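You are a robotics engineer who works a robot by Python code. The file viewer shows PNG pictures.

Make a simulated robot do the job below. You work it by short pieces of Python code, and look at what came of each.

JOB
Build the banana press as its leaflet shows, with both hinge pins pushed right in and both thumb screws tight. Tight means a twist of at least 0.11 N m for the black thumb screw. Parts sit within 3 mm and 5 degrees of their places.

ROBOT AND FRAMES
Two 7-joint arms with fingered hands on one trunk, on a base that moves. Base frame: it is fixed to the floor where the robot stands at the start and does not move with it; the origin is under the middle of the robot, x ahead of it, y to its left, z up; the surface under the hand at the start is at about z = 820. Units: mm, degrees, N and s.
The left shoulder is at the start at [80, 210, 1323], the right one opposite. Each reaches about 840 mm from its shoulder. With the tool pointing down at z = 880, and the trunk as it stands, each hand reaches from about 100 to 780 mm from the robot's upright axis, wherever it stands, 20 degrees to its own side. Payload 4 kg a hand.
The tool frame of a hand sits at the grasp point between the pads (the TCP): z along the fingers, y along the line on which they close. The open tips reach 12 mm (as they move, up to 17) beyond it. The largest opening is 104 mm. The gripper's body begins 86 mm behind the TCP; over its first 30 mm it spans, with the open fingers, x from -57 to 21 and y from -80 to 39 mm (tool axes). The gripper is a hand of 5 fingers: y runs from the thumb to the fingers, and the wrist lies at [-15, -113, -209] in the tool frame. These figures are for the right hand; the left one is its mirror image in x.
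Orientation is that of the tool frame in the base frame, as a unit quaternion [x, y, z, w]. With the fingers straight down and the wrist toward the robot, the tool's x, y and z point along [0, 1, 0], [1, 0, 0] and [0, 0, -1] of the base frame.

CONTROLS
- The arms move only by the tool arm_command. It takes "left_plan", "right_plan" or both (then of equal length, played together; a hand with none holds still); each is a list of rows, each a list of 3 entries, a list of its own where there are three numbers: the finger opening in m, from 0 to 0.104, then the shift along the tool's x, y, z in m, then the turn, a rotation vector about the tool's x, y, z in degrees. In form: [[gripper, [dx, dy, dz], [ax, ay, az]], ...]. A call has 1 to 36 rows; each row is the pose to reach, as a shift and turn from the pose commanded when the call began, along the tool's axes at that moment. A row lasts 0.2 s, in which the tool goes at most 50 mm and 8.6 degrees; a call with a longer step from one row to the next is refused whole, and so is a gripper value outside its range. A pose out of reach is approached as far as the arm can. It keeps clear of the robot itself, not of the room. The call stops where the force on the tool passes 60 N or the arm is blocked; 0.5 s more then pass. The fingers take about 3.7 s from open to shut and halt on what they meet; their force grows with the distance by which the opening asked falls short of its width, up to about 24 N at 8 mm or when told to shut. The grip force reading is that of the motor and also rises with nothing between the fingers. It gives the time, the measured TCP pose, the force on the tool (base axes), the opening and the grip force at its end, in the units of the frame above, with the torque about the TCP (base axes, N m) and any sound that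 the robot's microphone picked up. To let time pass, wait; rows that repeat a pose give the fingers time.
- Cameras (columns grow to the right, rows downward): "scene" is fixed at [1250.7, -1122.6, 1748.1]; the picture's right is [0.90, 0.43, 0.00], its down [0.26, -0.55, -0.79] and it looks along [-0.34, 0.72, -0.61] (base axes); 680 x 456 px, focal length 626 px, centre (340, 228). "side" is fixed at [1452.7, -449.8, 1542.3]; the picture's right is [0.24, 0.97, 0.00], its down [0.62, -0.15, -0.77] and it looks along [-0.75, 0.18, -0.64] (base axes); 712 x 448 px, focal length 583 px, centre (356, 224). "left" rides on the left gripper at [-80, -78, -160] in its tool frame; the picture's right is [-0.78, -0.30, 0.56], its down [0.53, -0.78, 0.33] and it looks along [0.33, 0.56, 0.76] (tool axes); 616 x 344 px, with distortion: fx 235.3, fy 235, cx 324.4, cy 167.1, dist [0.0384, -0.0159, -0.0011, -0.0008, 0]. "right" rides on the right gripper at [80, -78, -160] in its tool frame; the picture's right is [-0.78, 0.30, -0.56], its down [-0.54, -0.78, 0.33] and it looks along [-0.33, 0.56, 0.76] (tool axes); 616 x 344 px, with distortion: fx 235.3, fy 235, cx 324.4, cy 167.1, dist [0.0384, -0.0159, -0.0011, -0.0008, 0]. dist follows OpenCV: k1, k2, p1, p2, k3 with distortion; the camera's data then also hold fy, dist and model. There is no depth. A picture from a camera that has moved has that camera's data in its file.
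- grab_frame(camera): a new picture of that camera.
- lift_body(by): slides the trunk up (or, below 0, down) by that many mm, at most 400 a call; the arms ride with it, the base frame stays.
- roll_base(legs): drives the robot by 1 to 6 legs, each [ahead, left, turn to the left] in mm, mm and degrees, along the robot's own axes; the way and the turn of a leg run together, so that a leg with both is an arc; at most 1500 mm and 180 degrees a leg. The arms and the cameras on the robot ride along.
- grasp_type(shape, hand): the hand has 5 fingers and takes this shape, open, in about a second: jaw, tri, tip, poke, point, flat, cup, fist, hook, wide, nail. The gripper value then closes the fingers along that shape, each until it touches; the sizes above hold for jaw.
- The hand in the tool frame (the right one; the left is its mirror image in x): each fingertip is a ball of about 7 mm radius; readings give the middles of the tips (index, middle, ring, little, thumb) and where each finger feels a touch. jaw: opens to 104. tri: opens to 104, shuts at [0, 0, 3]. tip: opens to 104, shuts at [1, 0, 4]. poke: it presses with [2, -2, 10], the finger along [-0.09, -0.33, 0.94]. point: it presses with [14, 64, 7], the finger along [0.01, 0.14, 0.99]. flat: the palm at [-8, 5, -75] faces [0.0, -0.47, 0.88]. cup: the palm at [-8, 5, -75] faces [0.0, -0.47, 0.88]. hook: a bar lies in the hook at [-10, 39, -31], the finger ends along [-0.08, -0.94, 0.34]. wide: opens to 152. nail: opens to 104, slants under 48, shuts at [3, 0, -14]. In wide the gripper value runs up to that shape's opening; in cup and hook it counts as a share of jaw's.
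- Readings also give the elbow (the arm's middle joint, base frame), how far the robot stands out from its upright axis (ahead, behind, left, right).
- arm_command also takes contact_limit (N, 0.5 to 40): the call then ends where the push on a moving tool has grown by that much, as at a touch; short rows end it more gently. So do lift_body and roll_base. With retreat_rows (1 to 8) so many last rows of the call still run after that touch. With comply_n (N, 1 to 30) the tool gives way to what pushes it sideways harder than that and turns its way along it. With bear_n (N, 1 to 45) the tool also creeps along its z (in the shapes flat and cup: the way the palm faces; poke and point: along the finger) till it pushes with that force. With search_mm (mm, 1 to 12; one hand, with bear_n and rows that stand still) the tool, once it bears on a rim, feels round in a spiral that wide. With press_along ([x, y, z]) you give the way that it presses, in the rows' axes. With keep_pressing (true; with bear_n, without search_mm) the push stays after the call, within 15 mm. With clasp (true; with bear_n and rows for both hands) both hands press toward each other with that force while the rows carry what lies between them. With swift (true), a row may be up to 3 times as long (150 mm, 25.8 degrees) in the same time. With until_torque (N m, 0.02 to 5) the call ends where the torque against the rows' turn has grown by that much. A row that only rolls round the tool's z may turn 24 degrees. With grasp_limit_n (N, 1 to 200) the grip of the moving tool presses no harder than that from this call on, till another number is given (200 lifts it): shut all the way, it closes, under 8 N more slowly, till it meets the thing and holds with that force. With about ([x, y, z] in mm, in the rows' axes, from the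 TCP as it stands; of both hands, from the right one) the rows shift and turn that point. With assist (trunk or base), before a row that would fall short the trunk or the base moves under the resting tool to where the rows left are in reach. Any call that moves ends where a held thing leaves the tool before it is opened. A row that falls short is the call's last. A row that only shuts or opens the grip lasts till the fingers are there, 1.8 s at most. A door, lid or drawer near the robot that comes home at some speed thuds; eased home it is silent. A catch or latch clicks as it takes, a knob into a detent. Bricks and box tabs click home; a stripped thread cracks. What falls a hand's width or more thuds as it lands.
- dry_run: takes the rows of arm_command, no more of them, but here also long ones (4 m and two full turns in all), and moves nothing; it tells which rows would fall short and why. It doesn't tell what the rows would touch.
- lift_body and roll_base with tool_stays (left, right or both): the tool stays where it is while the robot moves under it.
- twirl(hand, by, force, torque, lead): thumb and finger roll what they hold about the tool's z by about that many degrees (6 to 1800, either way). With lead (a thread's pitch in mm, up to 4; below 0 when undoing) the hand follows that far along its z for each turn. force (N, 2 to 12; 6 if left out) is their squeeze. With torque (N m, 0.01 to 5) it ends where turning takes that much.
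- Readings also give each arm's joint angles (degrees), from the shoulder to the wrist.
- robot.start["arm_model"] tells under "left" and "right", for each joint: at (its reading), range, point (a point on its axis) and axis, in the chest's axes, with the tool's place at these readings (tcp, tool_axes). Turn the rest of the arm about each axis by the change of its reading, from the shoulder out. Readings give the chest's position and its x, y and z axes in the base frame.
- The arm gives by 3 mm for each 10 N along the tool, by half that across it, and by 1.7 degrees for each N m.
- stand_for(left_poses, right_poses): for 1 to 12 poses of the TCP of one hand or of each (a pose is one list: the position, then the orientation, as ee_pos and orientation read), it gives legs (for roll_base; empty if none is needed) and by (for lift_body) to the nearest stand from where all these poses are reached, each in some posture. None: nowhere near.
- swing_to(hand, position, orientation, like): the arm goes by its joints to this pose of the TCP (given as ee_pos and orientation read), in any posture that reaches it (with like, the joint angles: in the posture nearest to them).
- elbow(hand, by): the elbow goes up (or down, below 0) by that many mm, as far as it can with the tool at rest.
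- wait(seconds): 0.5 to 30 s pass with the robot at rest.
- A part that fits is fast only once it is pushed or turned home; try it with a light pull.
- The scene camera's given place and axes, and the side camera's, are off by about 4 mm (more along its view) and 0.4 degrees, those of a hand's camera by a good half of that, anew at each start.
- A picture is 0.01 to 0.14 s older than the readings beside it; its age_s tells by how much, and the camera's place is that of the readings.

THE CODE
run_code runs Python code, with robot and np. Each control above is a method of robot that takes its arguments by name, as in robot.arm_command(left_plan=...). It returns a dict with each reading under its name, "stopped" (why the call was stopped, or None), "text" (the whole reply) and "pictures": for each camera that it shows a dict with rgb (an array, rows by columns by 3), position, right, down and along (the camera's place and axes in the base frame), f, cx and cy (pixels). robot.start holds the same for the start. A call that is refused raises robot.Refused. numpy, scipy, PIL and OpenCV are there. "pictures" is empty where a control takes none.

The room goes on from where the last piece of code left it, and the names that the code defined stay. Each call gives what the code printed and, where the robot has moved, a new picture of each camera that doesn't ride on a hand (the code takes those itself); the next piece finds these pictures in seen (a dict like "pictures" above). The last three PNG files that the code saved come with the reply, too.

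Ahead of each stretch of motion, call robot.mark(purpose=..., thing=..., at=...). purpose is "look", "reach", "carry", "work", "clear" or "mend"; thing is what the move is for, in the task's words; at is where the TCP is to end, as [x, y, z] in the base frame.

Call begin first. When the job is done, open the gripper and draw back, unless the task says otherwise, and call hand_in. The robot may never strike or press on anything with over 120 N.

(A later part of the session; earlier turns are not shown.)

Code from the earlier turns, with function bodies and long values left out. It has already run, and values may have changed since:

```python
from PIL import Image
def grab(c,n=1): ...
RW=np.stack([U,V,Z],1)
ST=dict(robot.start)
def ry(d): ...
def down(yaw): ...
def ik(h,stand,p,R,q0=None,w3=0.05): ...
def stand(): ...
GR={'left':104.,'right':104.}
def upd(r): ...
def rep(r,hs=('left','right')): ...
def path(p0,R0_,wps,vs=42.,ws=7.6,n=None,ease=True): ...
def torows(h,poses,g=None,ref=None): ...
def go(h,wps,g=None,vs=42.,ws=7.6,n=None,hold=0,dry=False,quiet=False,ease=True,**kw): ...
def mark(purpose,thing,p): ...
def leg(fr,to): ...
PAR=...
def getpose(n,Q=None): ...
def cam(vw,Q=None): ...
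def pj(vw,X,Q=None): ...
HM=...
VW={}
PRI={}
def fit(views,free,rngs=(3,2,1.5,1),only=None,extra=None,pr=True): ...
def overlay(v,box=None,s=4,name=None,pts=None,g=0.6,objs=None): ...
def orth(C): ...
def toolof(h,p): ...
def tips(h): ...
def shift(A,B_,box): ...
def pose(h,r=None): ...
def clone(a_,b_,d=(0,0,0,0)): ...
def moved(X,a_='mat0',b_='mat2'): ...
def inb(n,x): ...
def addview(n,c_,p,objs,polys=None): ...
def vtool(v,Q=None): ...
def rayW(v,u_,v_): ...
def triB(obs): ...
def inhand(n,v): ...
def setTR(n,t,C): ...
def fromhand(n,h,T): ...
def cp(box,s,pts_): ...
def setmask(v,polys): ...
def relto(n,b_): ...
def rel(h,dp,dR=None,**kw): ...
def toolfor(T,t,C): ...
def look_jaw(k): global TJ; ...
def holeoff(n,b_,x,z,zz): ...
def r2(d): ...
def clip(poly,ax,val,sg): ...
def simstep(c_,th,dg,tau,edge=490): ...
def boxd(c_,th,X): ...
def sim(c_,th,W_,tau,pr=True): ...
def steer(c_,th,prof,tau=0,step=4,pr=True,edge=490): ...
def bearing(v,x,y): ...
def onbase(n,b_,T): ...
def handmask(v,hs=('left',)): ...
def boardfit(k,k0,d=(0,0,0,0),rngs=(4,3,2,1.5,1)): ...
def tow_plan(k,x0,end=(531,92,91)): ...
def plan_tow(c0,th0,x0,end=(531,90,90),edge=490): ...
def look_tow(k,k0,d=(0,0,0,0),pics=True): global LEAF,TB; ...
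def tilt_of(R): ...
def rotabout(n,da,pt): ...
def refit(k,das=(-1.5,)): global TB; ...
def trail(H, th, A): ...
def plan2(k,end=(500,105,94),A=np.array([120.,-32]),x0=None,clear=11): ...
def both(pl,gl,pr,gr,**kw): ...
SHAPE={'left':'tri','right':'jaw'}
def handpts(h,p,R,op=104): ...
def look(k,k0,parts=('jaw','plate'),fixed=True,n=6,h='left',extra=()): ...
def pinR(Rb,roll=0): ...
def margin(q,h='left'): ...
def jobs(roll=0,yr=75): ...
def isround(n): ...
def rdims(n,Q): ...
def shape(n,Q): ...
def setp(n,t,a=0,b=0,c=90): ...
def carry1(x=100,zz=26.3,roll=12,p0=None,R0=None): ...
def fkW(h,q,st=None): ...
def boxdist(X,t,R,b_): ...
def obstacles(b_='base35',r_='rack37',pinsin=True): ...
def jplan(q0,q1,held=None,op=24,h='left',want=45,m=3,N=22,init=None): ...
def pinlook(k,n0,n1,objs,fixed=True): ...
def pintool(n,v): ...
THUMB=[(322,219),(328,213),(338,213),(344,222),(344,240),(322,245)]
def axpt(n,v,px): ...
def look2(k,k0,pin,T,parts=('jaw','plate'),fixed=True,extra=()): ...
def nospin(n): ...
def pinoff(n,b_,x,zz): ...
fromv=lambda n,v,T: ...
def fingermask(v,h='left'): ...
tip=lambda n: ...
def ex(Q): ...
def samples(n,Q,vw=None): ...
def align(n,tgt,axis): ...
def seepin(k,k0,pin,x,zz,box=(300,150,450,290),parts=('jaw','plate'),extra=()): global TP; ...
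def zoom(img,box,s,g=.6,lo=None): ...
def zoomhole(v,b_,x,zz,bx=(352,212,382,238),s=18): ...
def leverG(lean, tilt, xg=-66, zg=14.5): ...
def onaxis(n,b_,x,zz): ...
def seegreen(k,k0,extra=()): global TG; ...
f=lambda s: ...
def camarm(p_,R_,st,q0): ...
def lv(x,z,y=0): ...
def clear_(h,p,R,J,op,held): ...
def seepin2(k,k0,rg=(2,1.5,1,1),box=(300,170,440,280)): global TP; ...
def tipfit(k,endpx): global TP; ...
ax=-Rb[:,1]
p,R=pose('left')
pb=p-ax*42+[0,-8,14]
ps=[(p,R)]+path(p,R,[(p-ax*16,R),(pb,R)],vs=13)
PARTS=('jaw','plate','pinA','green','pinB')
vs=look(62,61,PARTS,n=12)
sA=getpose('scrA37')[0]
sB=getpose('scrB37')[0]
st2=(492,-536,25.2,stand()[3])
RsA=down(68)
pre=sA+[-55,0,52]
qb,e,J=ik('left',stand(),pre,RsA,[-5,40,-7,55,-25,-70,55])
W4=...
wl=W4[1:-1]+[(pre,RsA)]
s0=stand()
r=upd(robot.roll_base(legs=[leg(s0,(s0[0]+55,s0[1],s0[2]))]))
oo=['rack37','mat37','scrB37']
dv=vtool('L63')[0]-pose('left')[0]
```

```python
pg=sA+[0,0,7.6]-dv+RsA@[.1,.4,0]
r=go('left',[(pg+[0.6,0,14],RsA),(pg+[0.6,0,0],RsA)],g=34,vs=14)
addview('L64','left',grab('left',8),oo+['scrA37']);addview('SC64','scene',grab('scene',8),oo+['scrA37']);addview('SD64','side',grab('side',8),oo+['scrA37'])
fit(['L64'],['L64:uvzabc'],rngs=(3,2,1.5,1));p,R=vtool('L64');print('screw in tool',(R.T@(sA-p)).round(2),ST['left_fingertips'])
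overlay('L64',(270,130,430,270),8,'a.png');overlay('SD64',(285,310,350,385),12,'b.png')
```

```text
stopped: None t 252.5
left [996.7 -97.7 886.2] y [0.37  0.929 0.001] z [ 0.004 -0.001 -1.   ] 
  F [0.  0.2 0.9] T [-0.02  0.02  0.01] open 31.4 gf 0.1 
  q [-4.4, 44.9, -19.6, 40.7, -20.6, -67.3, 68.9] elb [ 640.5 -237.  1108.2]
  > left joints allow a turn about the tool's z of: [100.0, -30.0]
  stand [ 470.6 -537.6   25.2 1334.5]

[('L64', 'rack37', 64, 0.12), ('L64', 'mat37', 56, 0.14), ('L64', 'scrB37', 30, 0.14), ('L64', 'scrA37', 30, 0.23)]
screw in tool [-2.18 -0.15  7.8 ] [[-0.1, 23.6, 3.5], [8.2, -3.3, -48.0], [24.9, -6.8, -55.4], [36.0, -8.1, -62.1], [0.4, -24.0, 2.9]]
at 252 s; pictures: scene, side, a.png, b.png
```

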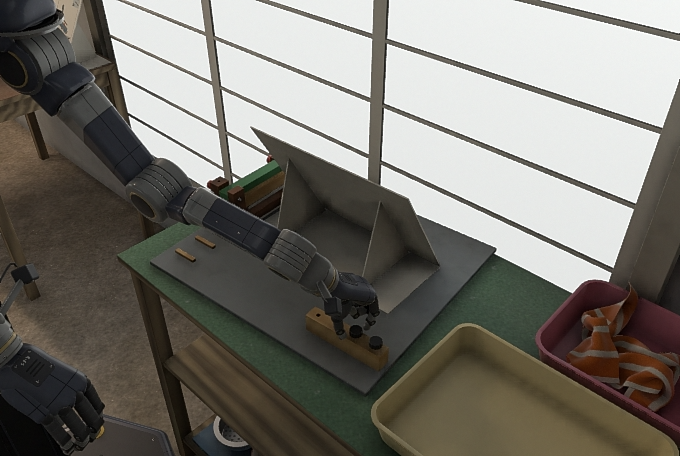

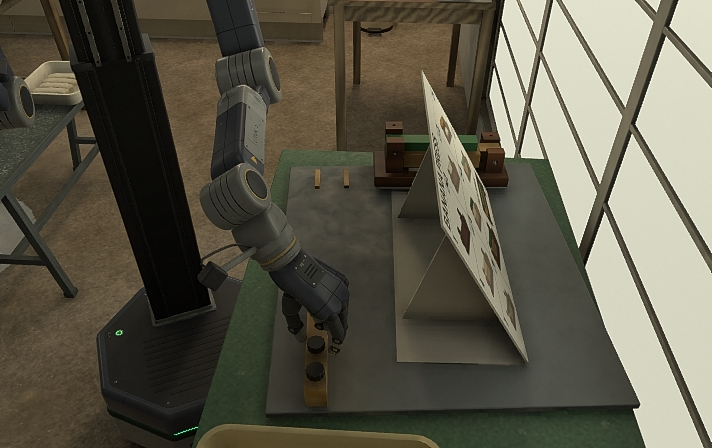

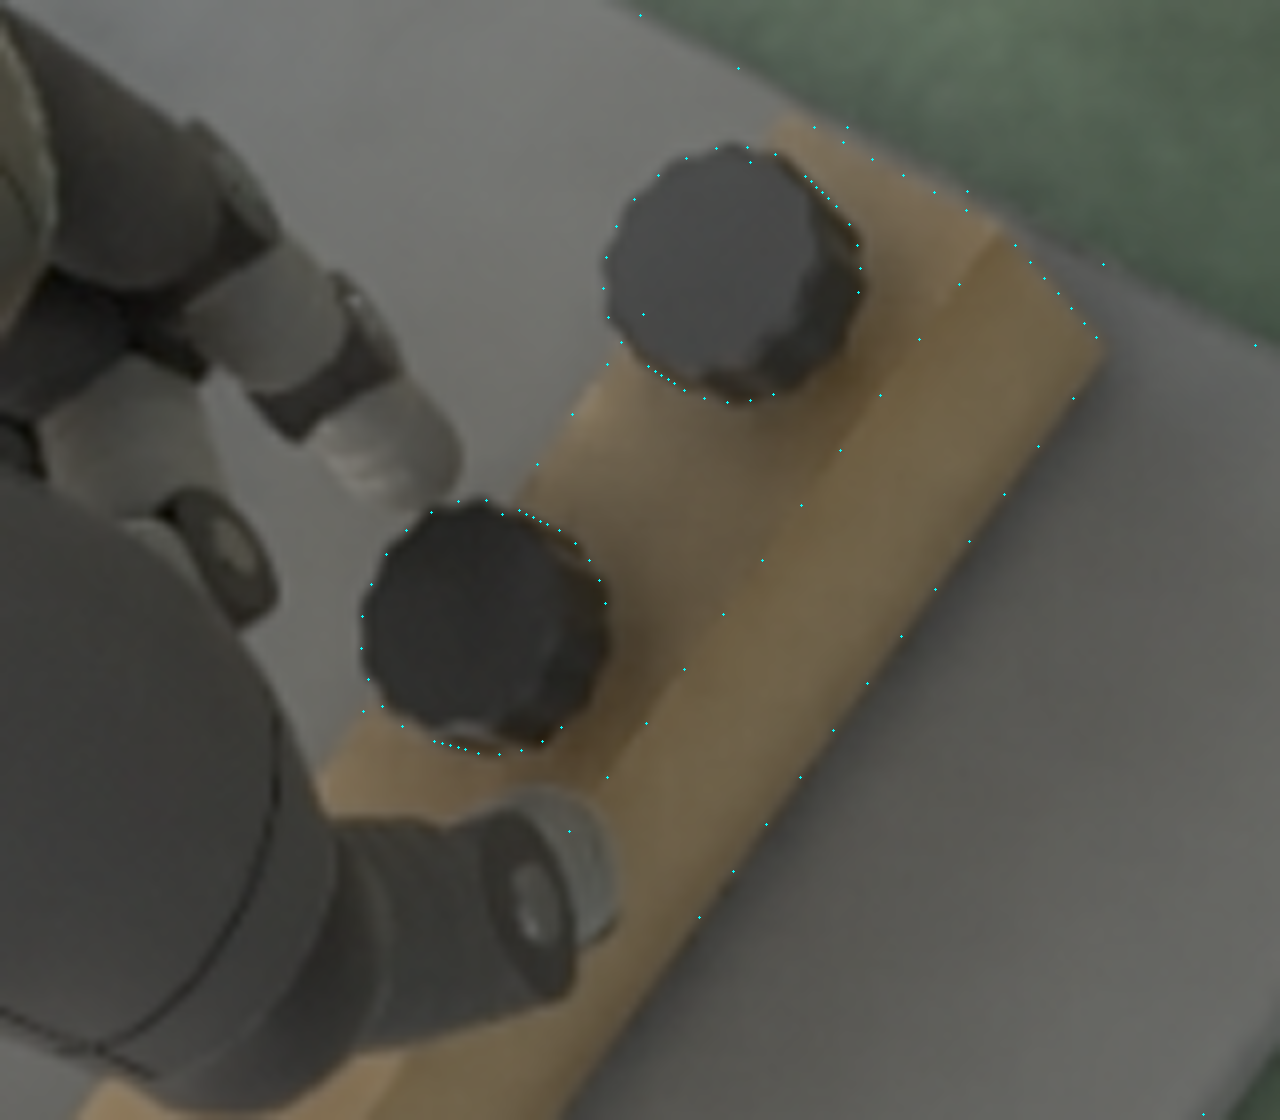

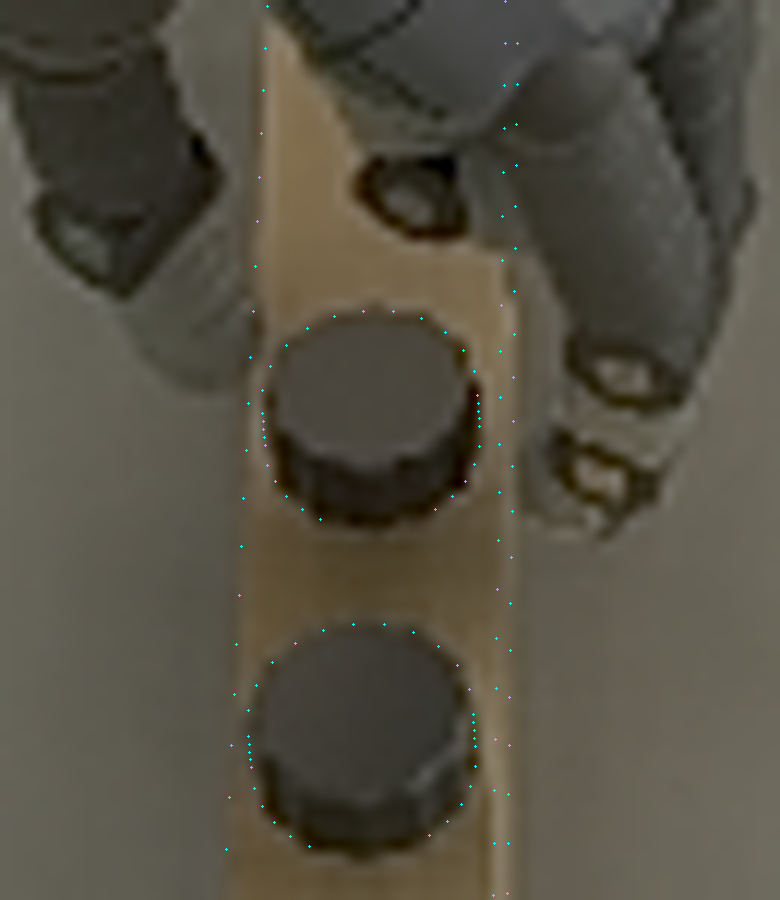

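```python
p,R=pose('left')
r=go('left',[(p+R@[-2.3,0,.3],R)],vs=3,quiet=True)
addview('L65','left',grab('left',8),oo+['scrA37']);fit(['L65'],['L65:uvzabc'],rngs=(3,2,1.5,1),pr=False);p,R=vtool('L65');o=R.T@(sA-p);print('screw in tool',o.round(2))
if abs(o[0])<1.0 and abs(o[2]-7.6)<1.5:
    r=go('left',[pose('left')],g=14,hold=1,grasp_limit_n=8);print(ST['left_fingertips'])
    vs=pinlook(66,'scrA37','scrA66',oo);setmask('L66',HM['left']+[THUMB]);fingermask('SC66');fingermask('SD66')
    fit(vs[:1],['L66:uvzabc'],rngs=(3,2,1),only=oo,pr=False);fit(vs,['scrA66:uvz'],rngs=(2,1),only=['scrA66']);pintool('scrA66','L66')
    overlay('L66',(270,130,430,270),7,'a.png');overlay('SD66',(285,310,350,385),10,'b.png')
```

```text
screw in tool [ 0.69 -0.74  8.02]
stopped: None t 254.5
left [1000.2  -98.5  886.1] y [0.372 0.928 0.001] z [ 0.003 -0.    -1.   ] 
  F [-1.   0.5 -0.1] T [-0.01  0.02  0.  ] open 19.7 gf 8.3 
  q [-4.7, 45.6, -19.6, 39.7, -20.6, -67.0, 69.2] elb [ 642.9 -235.9 1110.4]
  > left_mean force: [0.09, 0.06, -0.01]
  > left_touch: [[0.3, 11.0, 3.5], -, -, -, [-0.3, -12.8, 3.1]]
  > right_mean force: [-0.12, -0.09, -0.17]
  > left joints allow a turn about the tool's z of: [100.0, -30.0]
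  stand [ 470.6 -537.6   25.2 1334.5]
[[-0.2, 16.1, 4.6], [7.9, -2.8, -54.3], [25.3, -7.1, -62.6], [36.3, -7.2, -67.9], [-0.5, -18.3, 2.7]]
scrA66.u=999.49(0.23) scrA66.v=-98.74(0.35) scrA66.z=879.40(0.52)
[('L66', 'scrA66', 20, 0.22), ('SC66', 'scrA66', 15, 0.14), ('SD66', 'scrA66', 18, 0.16)]
scrA66 origin in tool [ 0.78 -0.28  7.61] axis tilt x,y deg [ 0.15 -0.02] tip [ 0.85 -0.29 32.61]
at 255 s; pictures: scene, side, a.png, b.png
```

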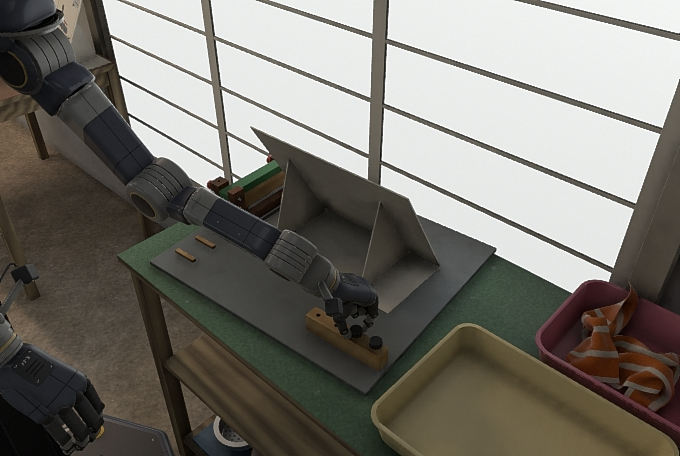

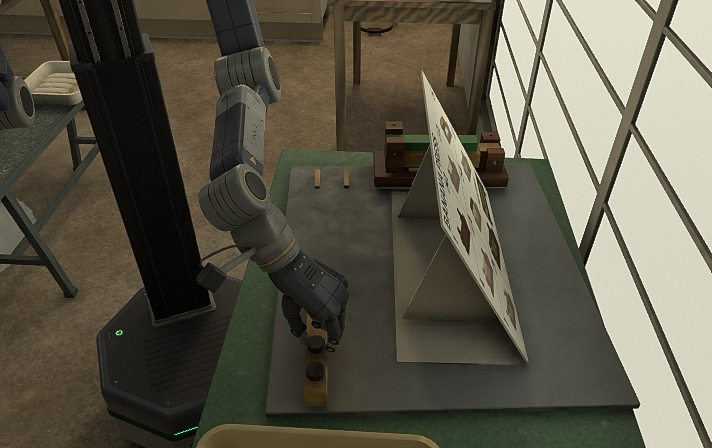

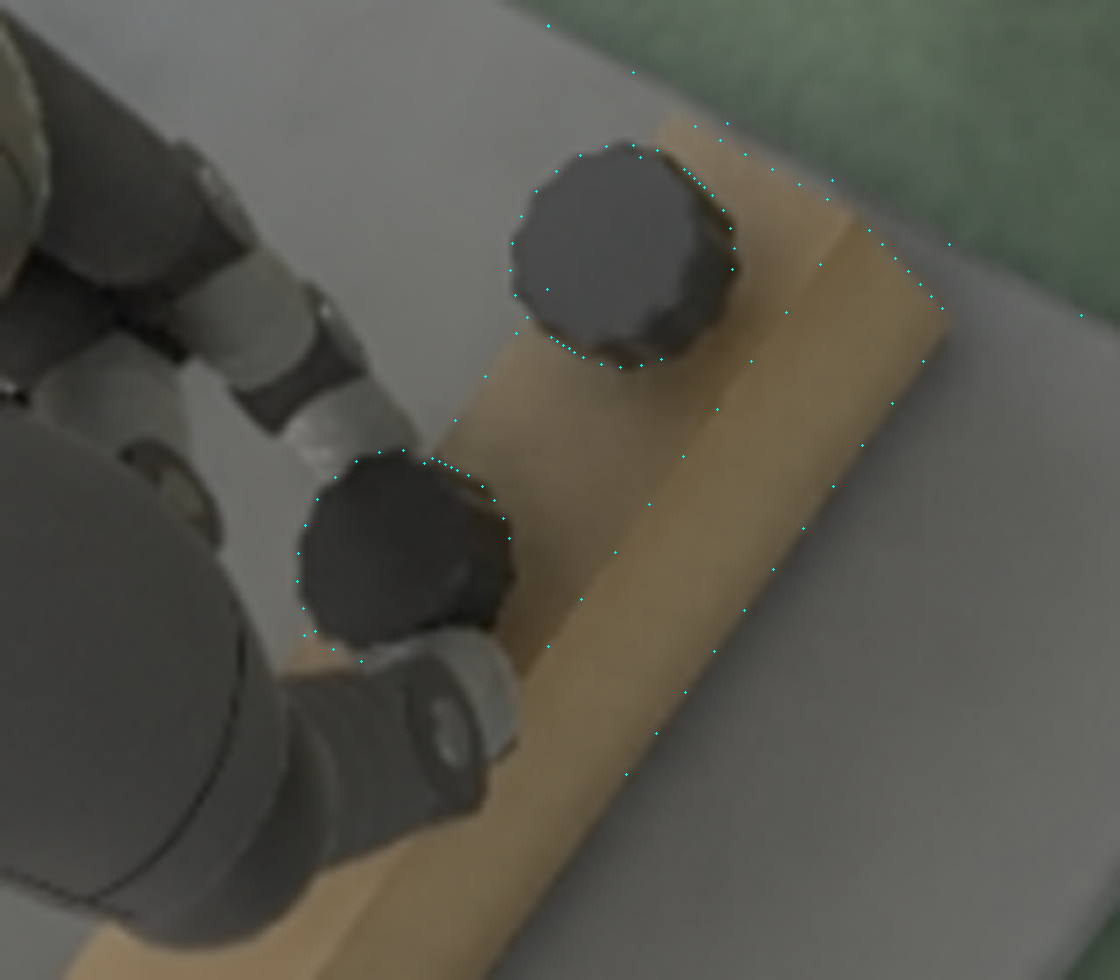

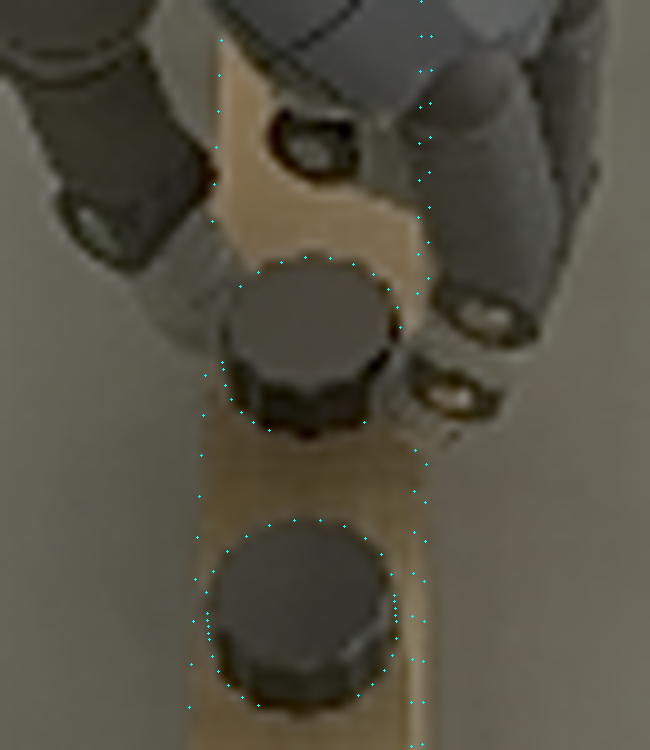

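```python
mark('carry','first thumb screw',inb('base62',(-100,31.2,110)))
TS=inhand('scrA66','L66')
r=rel('left',[-.5,0,40],vs=9,hold=1)
vs=pinlook(67,'scrA66','scrA67',oo);setmask('L67',HM['left']+[THUMB]);fingermask('SC67');fingermask('SD67')
fit(vs[:1],['L67:uvzabc'],rngs=(3,2,1),only=oo,pr=False);fromv('scrA67','L67',TS)
overlay('L67',(295,170,395,250),12,'a.png');overlay('SD67',(290,305,345,365),14,'b.png');overlay('SC67',(330,295,385,350),14,'c.png')
```

```text
stopped: None t 256.1
left [999.4 -97.1 927.6] y [0.371 0.929 0.001] z [ 0.003 -0.    -1.   ] 
  F [ 0.   0.3 -0.1] T [0.01 0.   0.02] open 19.7 gf 8.4 
  q [-3.9, 45.7, -18.9, 47.3, -19.7, -73.7, 65.1] elb [ 643.8 -234.3 1112.2]
  > left_touch: [[0.4, 11.0, 3.6], -, -, -, [-0.5, -13.8, 3.3]]
  > left joints allow a turn about the tool's z of: [110.0, -30.0]
  stand [ 470.6 -537.6   25.2 1334.5]
at 256 s; pictures: scene, side, a.png, b.png, c.png
```

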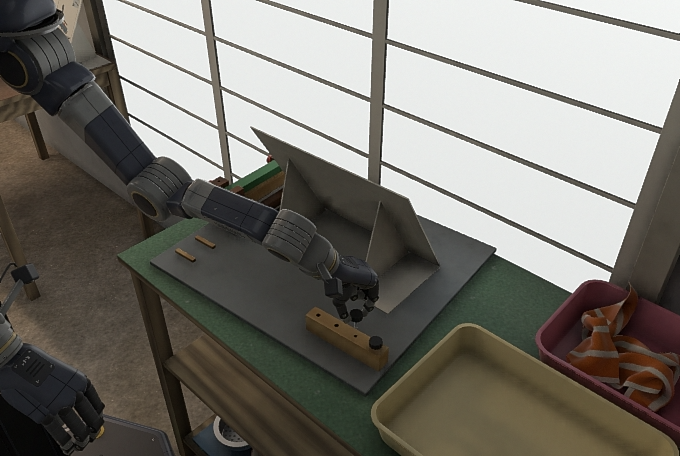

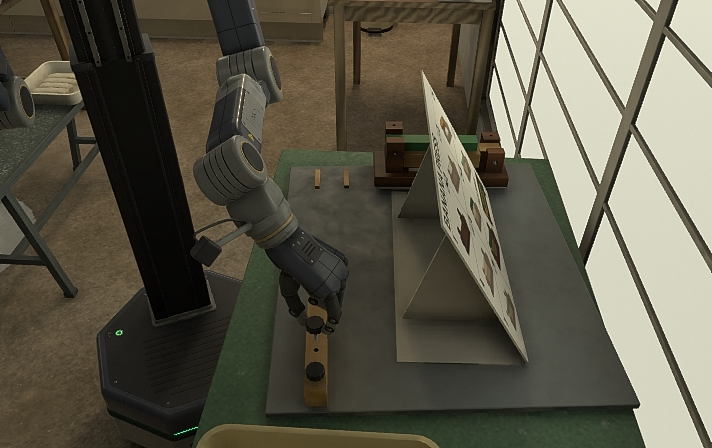

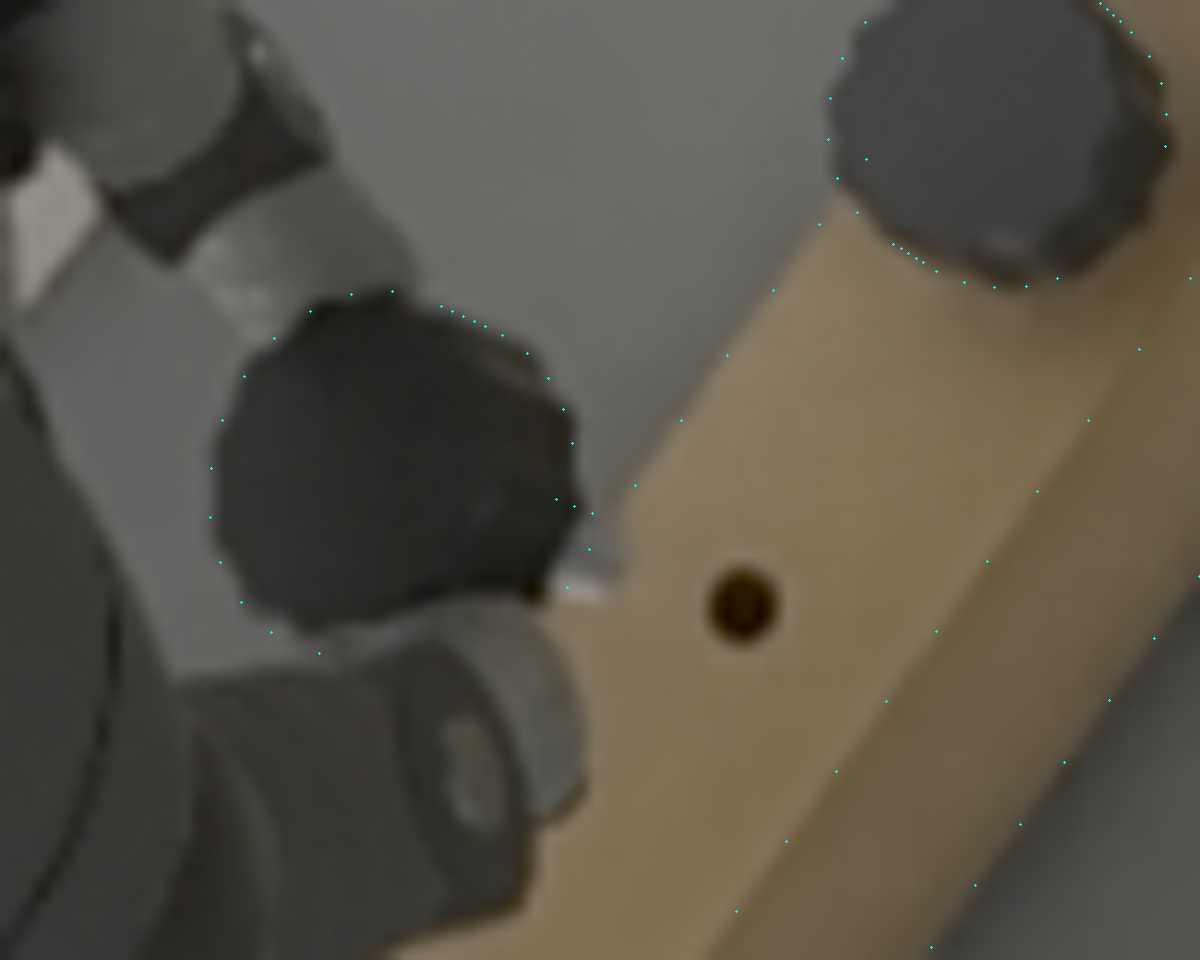

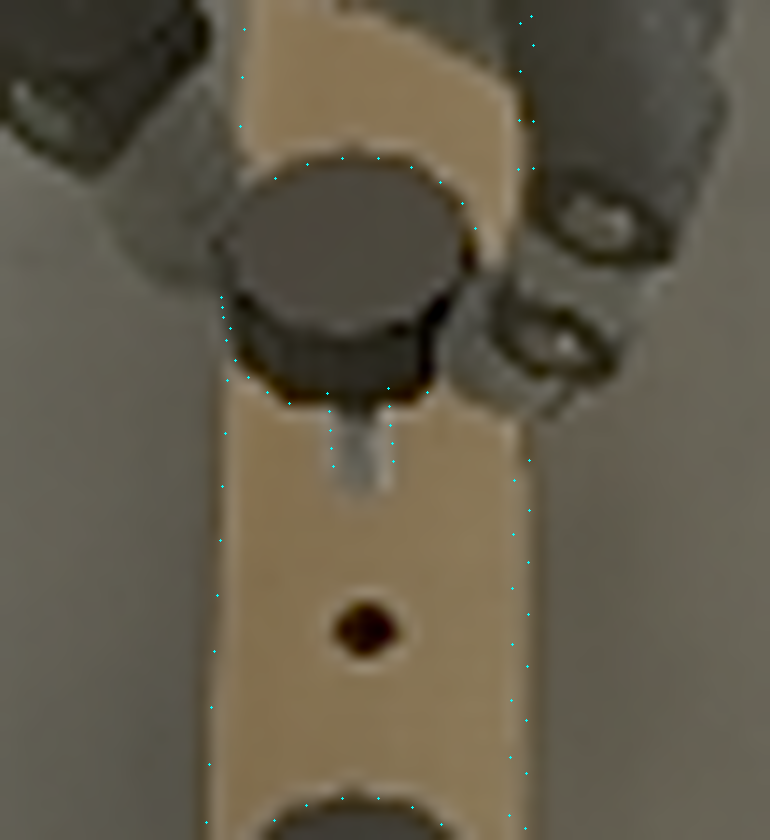

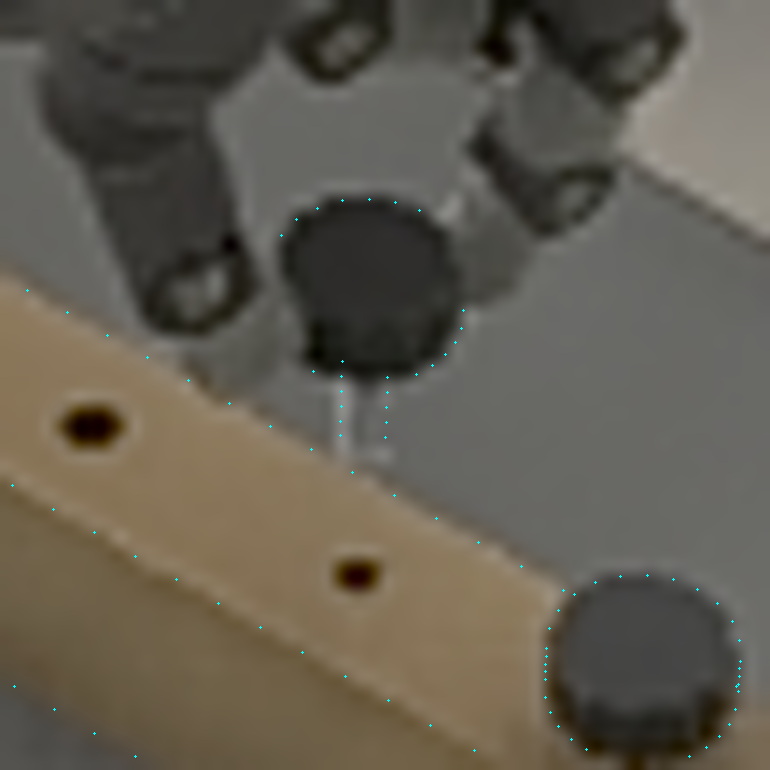

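```python
def upright(n):
    t,C=getpose(n);a=C[:,1];setp(n,t,0,np.degrees(np.arctan2(a[0],a[2])),np.degrees(np.arccos(a[1])))
_samples2=samples
def samples(n,Q,vw=None):
    P,T=_samples2(n,Q,vw)
    if n.startswith('scr'):
        t,R=getpose(n,Q);a=R[:,1];o=RW.T@cam(vw,Q)['position'];d=o-t;e1=d-a*(d@a);D=np.linalg.norm(e1);e1/=D;e2=np.cross(a,e1);x=np.radians(np.linspace(-40,40,5))[:,None]
        y0=min(Q['sr']*(d@a)/D+1.5,Q['sL']-1.2);ys=np.repeat(np.linspace(y0,Q['sL']-.8,6),2)[:,None];sg=np.tile([1,-1],6)[:,None]
        P=np.vstack([P[:-12],t-a*ys+Q['tr']*sg*e2,t-a*Q['sL']+(Q['tr']-.3)*(np.cos(x)*e1+np.sin(x)*e2)]);T=np.vstack([T,-np.sin(x)*e1+np.cos(x)*e2])
    return P,T
THUMB=[(320,223),(330,217),(339,217),(340,223),(346,228),(344,245),(320,250)]
setmask('L67',HM['left']+[THUMB]);upright('scrA67');PRI['scrA67.b']=(0,3);PRI['scrA67.c']=(90,3)
fit(vs,['scrA67:uvzbc','sL'],rngs=(1.5,1,1),only=['scrA67']);pintool('scrA67','L67');TS=inhand('scrA67','L67')
overlay('L67',(305,185,365,235),14,'a.png');overlay('SD67',(295,310,340,355),12,'b.png')
hov=inb('base62',(-100,31.2,72.2+33+9));p,R=pose('left');RsA=down(68)
wl=[(np.array([940,-103,965.]),RsA),(np.array([780,-105,995.]),RsA),(np.array([610,-80,1003.]),RsA),(hov+[28,-28,20],RsA),(hov,RsA)]
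pl=path(p,R,wl,vs=38);q=ST['left_joint angles'];SH=np.array([[0,0,30,4.]]);cs=[]
for p_,R_ in pl:
    q,e,J=ik('left',stand(),p_,R_,q);cs.append(np.r_[e,margin(q),clear_('left',p_,R_,J,25,SH)])
print(np.max(cs,0)[0],np.min(cs,0).round()[1:]);go('left',wl,vs=38,dry=True)
```

```text
scrA67.u=998.72(0.18) scrA67.v=-98.39(0.27) scrA67.z=920.07(0.47) scrA67.b=-1.84(0.76) scrA67.c=91.56(0.99) sL=22.96(1.06)
[('L67', 'scrA67', 32, 0.13), ('SC67', 'scrA67', 26, 0.23), ('SD67', 'scrA67', 32, 0.19)]
scrA67 origin in tool [ 0.75 -0.13  7.45] axis tilt x,y deg [-0.98  2.18] tip [ 0.36  0.74 30.38]
0.0 [14. 42. 83. 64. 80.  8. 16. 52. 22. 77.]
17 rows every row is in reach
left fingertips at the last pose, as now bent (base frame): [[473.0, -113.0, 975.0], [455.0, -122.0, 1037.0], [441.0, -113.0, 1045.0], [431.0, -106.0, 1050.0], [452.0, -139.0, 976.0]]
at 256 s; pictures: scene, side, a.png, b.png
```

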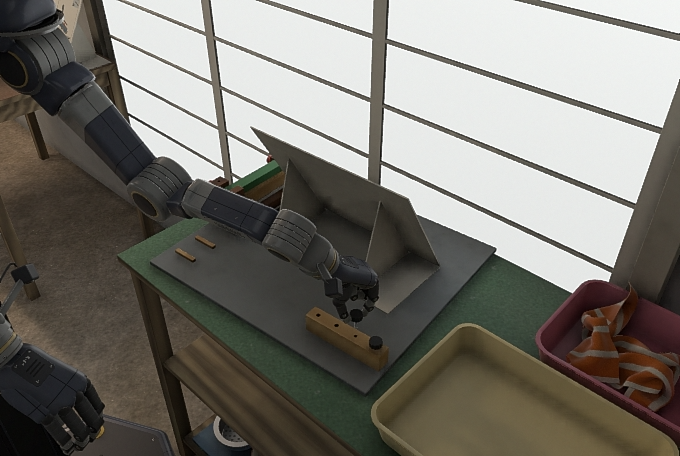

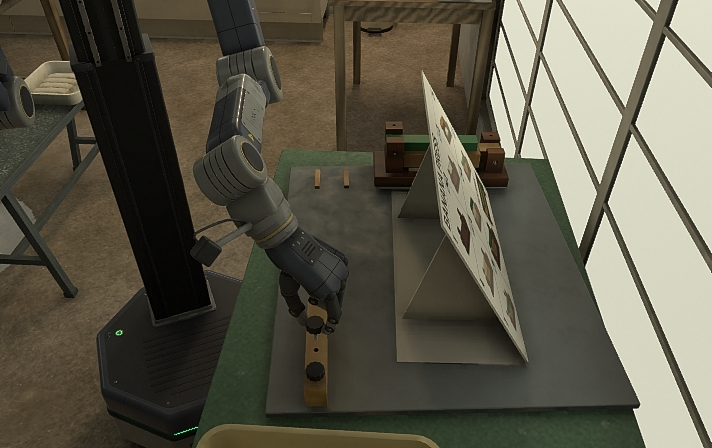

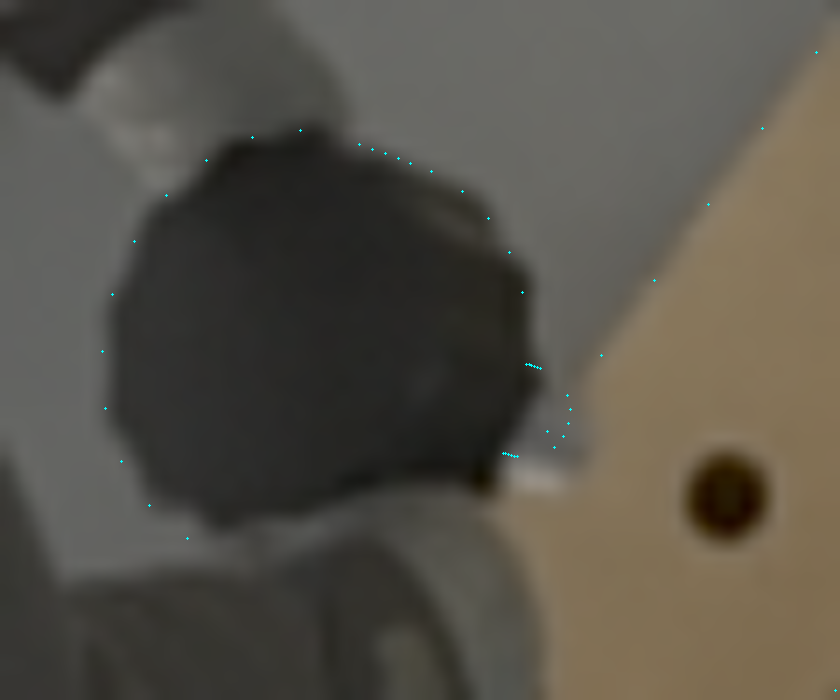

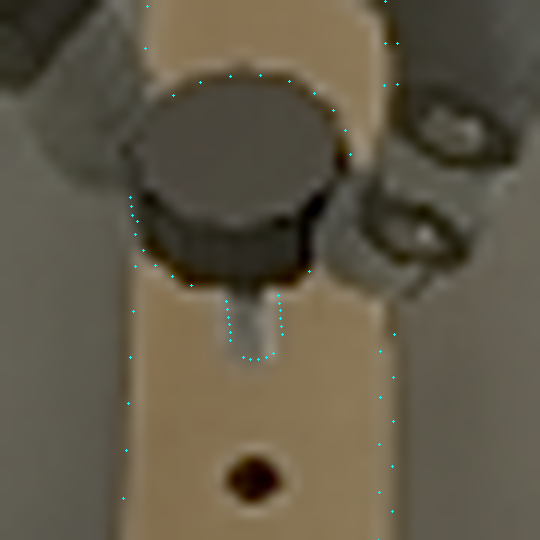

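```python
PAR['sL']=24.5;TS=inhand('scrA66','L66')
r=go('left',wl,vs=38,hold=1)
def seescr(k,k0,nm,x,hh,parts=None,fitit=True):
    global TS
    vs=look2(k,k0,nm,TS,parts or PARTS);fingermask(f'SC{k}');fingermask(f'SD{k}');n=f'{nm}{k}';b_=f'base{k}'
    fit(vs[:1],[f'L{k}:uvzabc'],rngs=(3,2,1.5,1),only=[b_,f'green{k}'],pr=False);fromv(n,f'L{k}',TS);upright(n)
    def off():
        t,C=getpose(n);tb,Rb=getpose(b_);o=Rb.T@(t-tb)-[x,PAR['sy'],PAR[hh]];print(n,'knob',o.round(2),'tip',(o-Rb.T@C[:,1]*PAR['sL']).round(2));return o
    off()
    if fitit: fit(vs,[n+':uvz',f'L{k}:uvzabc'],rngs=(2,1.5,1),only=[n,b_,f'green{k}']);off();pintool(n,f'L{k}');TS=inhand(n,f'L{k}')
    p,R=vtool(f'L{k}');print('hole in tool',(R.T@(inb(b_,(x,PAR['sy'],PAR[hh]))-p)).round(2))
    pts=[tip(n),inb(b_,(x,PAR['sy'],PAR[hh]))];ims=[]
    for v in vs[1:]:
        c_=pj(VW[v],pts[1])[0].round().astype(int);ims.append(overlay(v,(c_[0]-20,c_[1]-30,c_[0]+20,c_[1]+10),18,pts=pts))
    Image.fromarray(np.hstack(ims)).save('b.png');overlay(f'L{k}',(295,170,395,250),12,'a.png',pts=pts);return vs
vs=seescr(68,62,'scrA',-100,'ht')
```

```text
stopped: None t 260.2
left [480.2  11.6 977.3] y [0.381 0.925 0.001] z [-0.002  0.002 -1.   ] 
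  F [ 1.1 -0.1  0.1] T [0.05 0.01 0.01] open 19.7 gf 8.0 
  q [44.1, -2.6, 28.6, 118.7, 18.9, -83.4, -26.6] elb [ 454.  -345.3 1035.8]
  > left_touch: [[0.1, 12.0, 4.0], -, -, -, [0.1, -13.6, 3.5]]
  > left joints allow a turn about the tool's z of: [50.0, -100.0]
  stand [ 470.6 -537.6   25.2 1334.9]
scrA68 knob [ 2.02  0.1  32.31] tip [2.11 0.17 7.81]
scrA68.u=478.91(0.30) scrA68.v=10.77(0.41) scrA68.z=970.41(0.47)
[('L68', 'base68', 219, 0.26), ('L68', 'green68', 59, 0.26), ('L68', 'scrA68', 31, 0.34), ('SC68', 'base68', 242, 0.12), ('SC68', 'green68', 76, 0.12), ('SC68', 'scrA68', 30, 0.22), ('SD68', 'base68', 318, 0.25), ('SD68', 'green68', 55, 0.12), ('SD68', 'scrA68', 29, 0.38)]
scrA68 knob [ 0.88 -0.2  33.88] tip [ 0.97 -0.13  9.38]
scrA68 origin in tool [ 0.03 -1.19  6.09] axis tilt x,y deg [ 0.15 -0.02] tip [ 0.09 -1.2  30.59]
hole in tool [-0.21 -2.15 39.97]
at 260 s; pictures: scene, side, b.png, a.png
```

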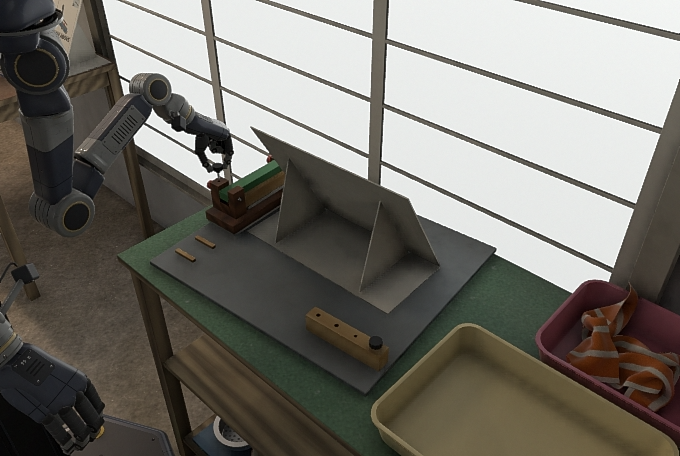

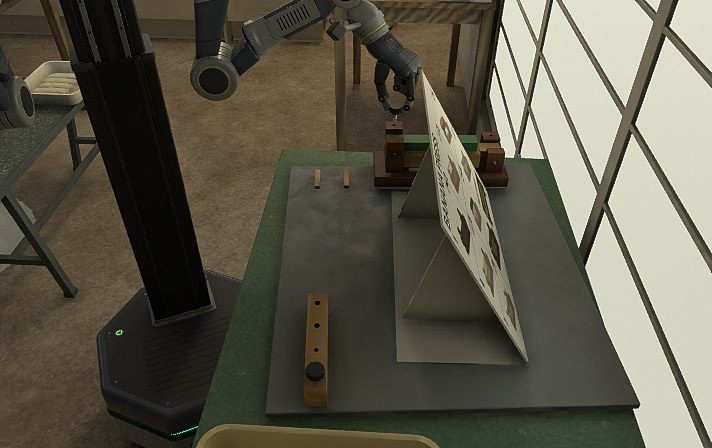

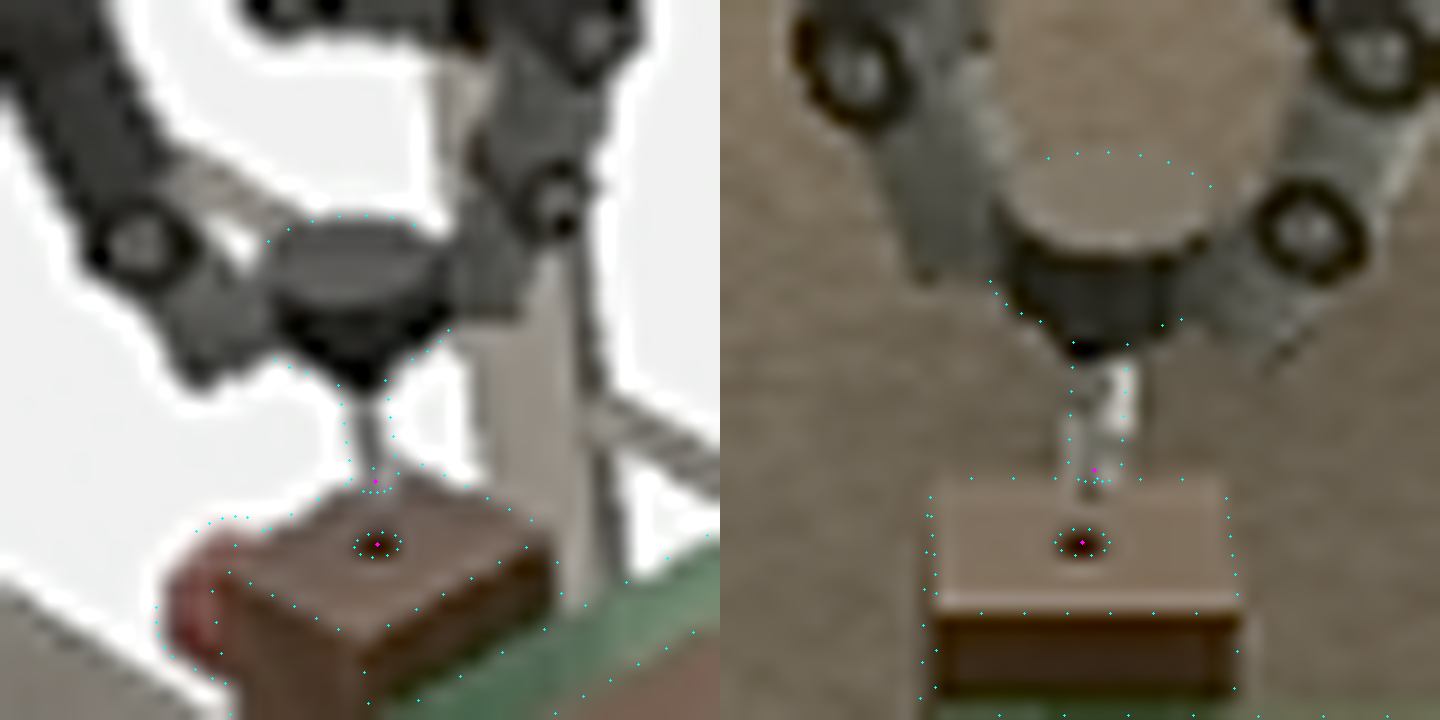

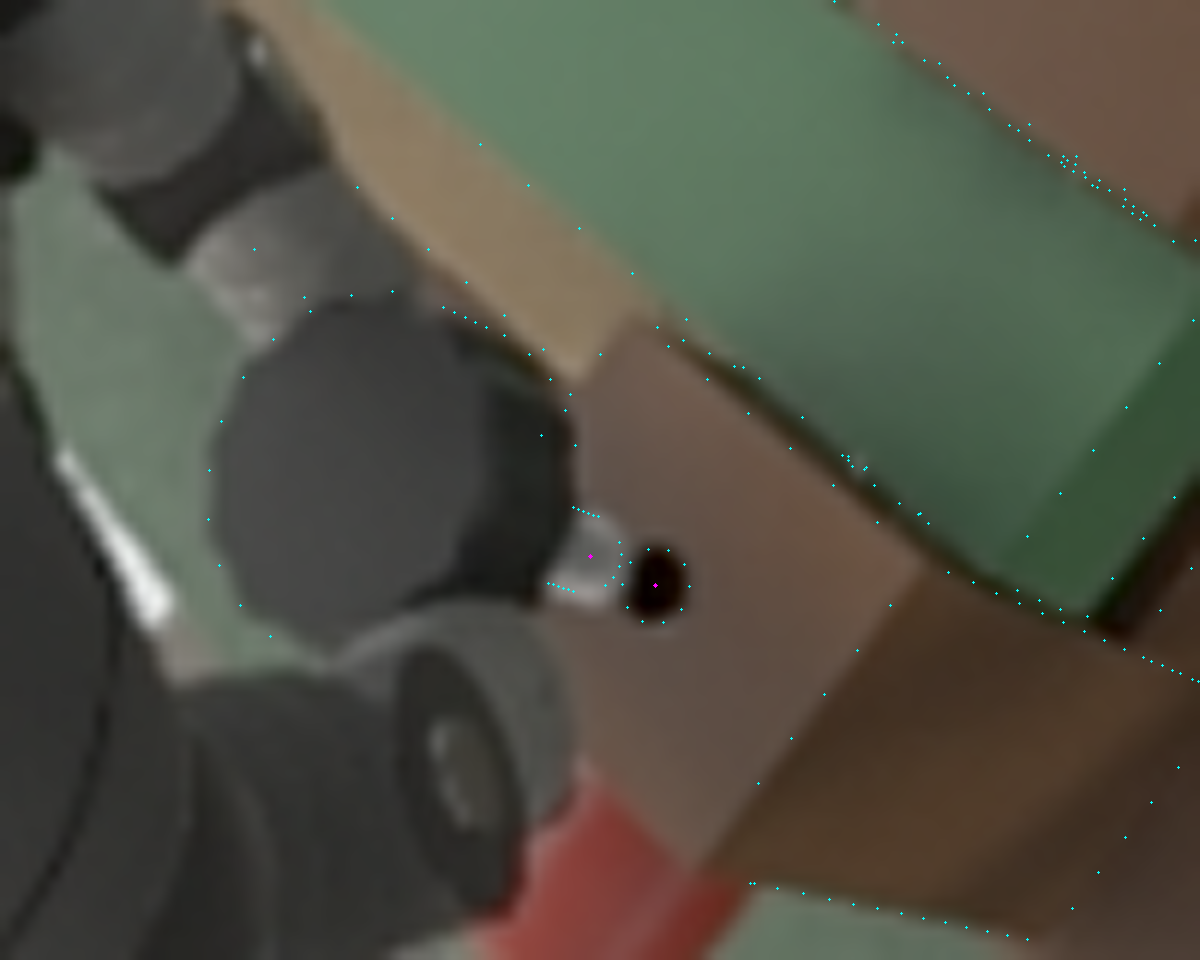

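```python
tb,Rb=getpose('base68')
r=rel('left',Rb@[-1.1,.2,-7.3],vs=3,hold=1)
vs=seescr(69,68,'scrA',-100,'ht')
```

```text
stopped: None t 261.2
left [480.1  10.  971.2] y [0.38  0.925 0.001] z [-0.002  0.002 -1.   ] 
  F [-0.3  0.5  0. ] T [ 0.02 -0.   -0.01] open 19.7 gf 8.2 
  q [44.0, -3.8, 28.5, 118.2, 19.3, -81.8, -26.7] elb [ 449.3 -355.  1034.2]
  > left_touch: [[0.7, 11.5, 4.3], -, -, -, [0.9, -11.5, 3.5]]
  > left joints allow a turn about the tool's z of: [60.0, -100.0]
  stand [ 470.6 -537.6   25.2 1334.9]
scrA69 knob [-0.37  0.41 27.67] tip [-0.26  0.52  3.17]
scrA69.u=478.15(0.28) scrA69.v=9.58(0.41) scrA69.z=964.19(0.50)
[('L69', 'base69', 208, 0.24), ('L69', 'green69', 57, 0.24), ('L69', 'scrA69', 34, 0.37), ('SC69', 'base69', 233, 0.25), ('SC69', 'green69', 76, 0.12), ('SC69', 'scrA69', 31, 0.24), ('SD69', 'base69', 318, 0.25), ('SD69', 'green69', 54, 0.12), ('SD69', 'scrA69', 30, 0.38)]
scrA69 knob [-0.28  0.59 27.66] tip [-0.17  0.71  3.16]
scrA69 origin in tool [ 0.21 -1.24  6.11] axis tilt x,y deg [ 0.14 -0.  ] tip [ 0.27 -1.24 30.61]
hole in tool [-0.31 -0.8  33.76]
at 261 s; pictures: scene, side, b.png, a.png
```

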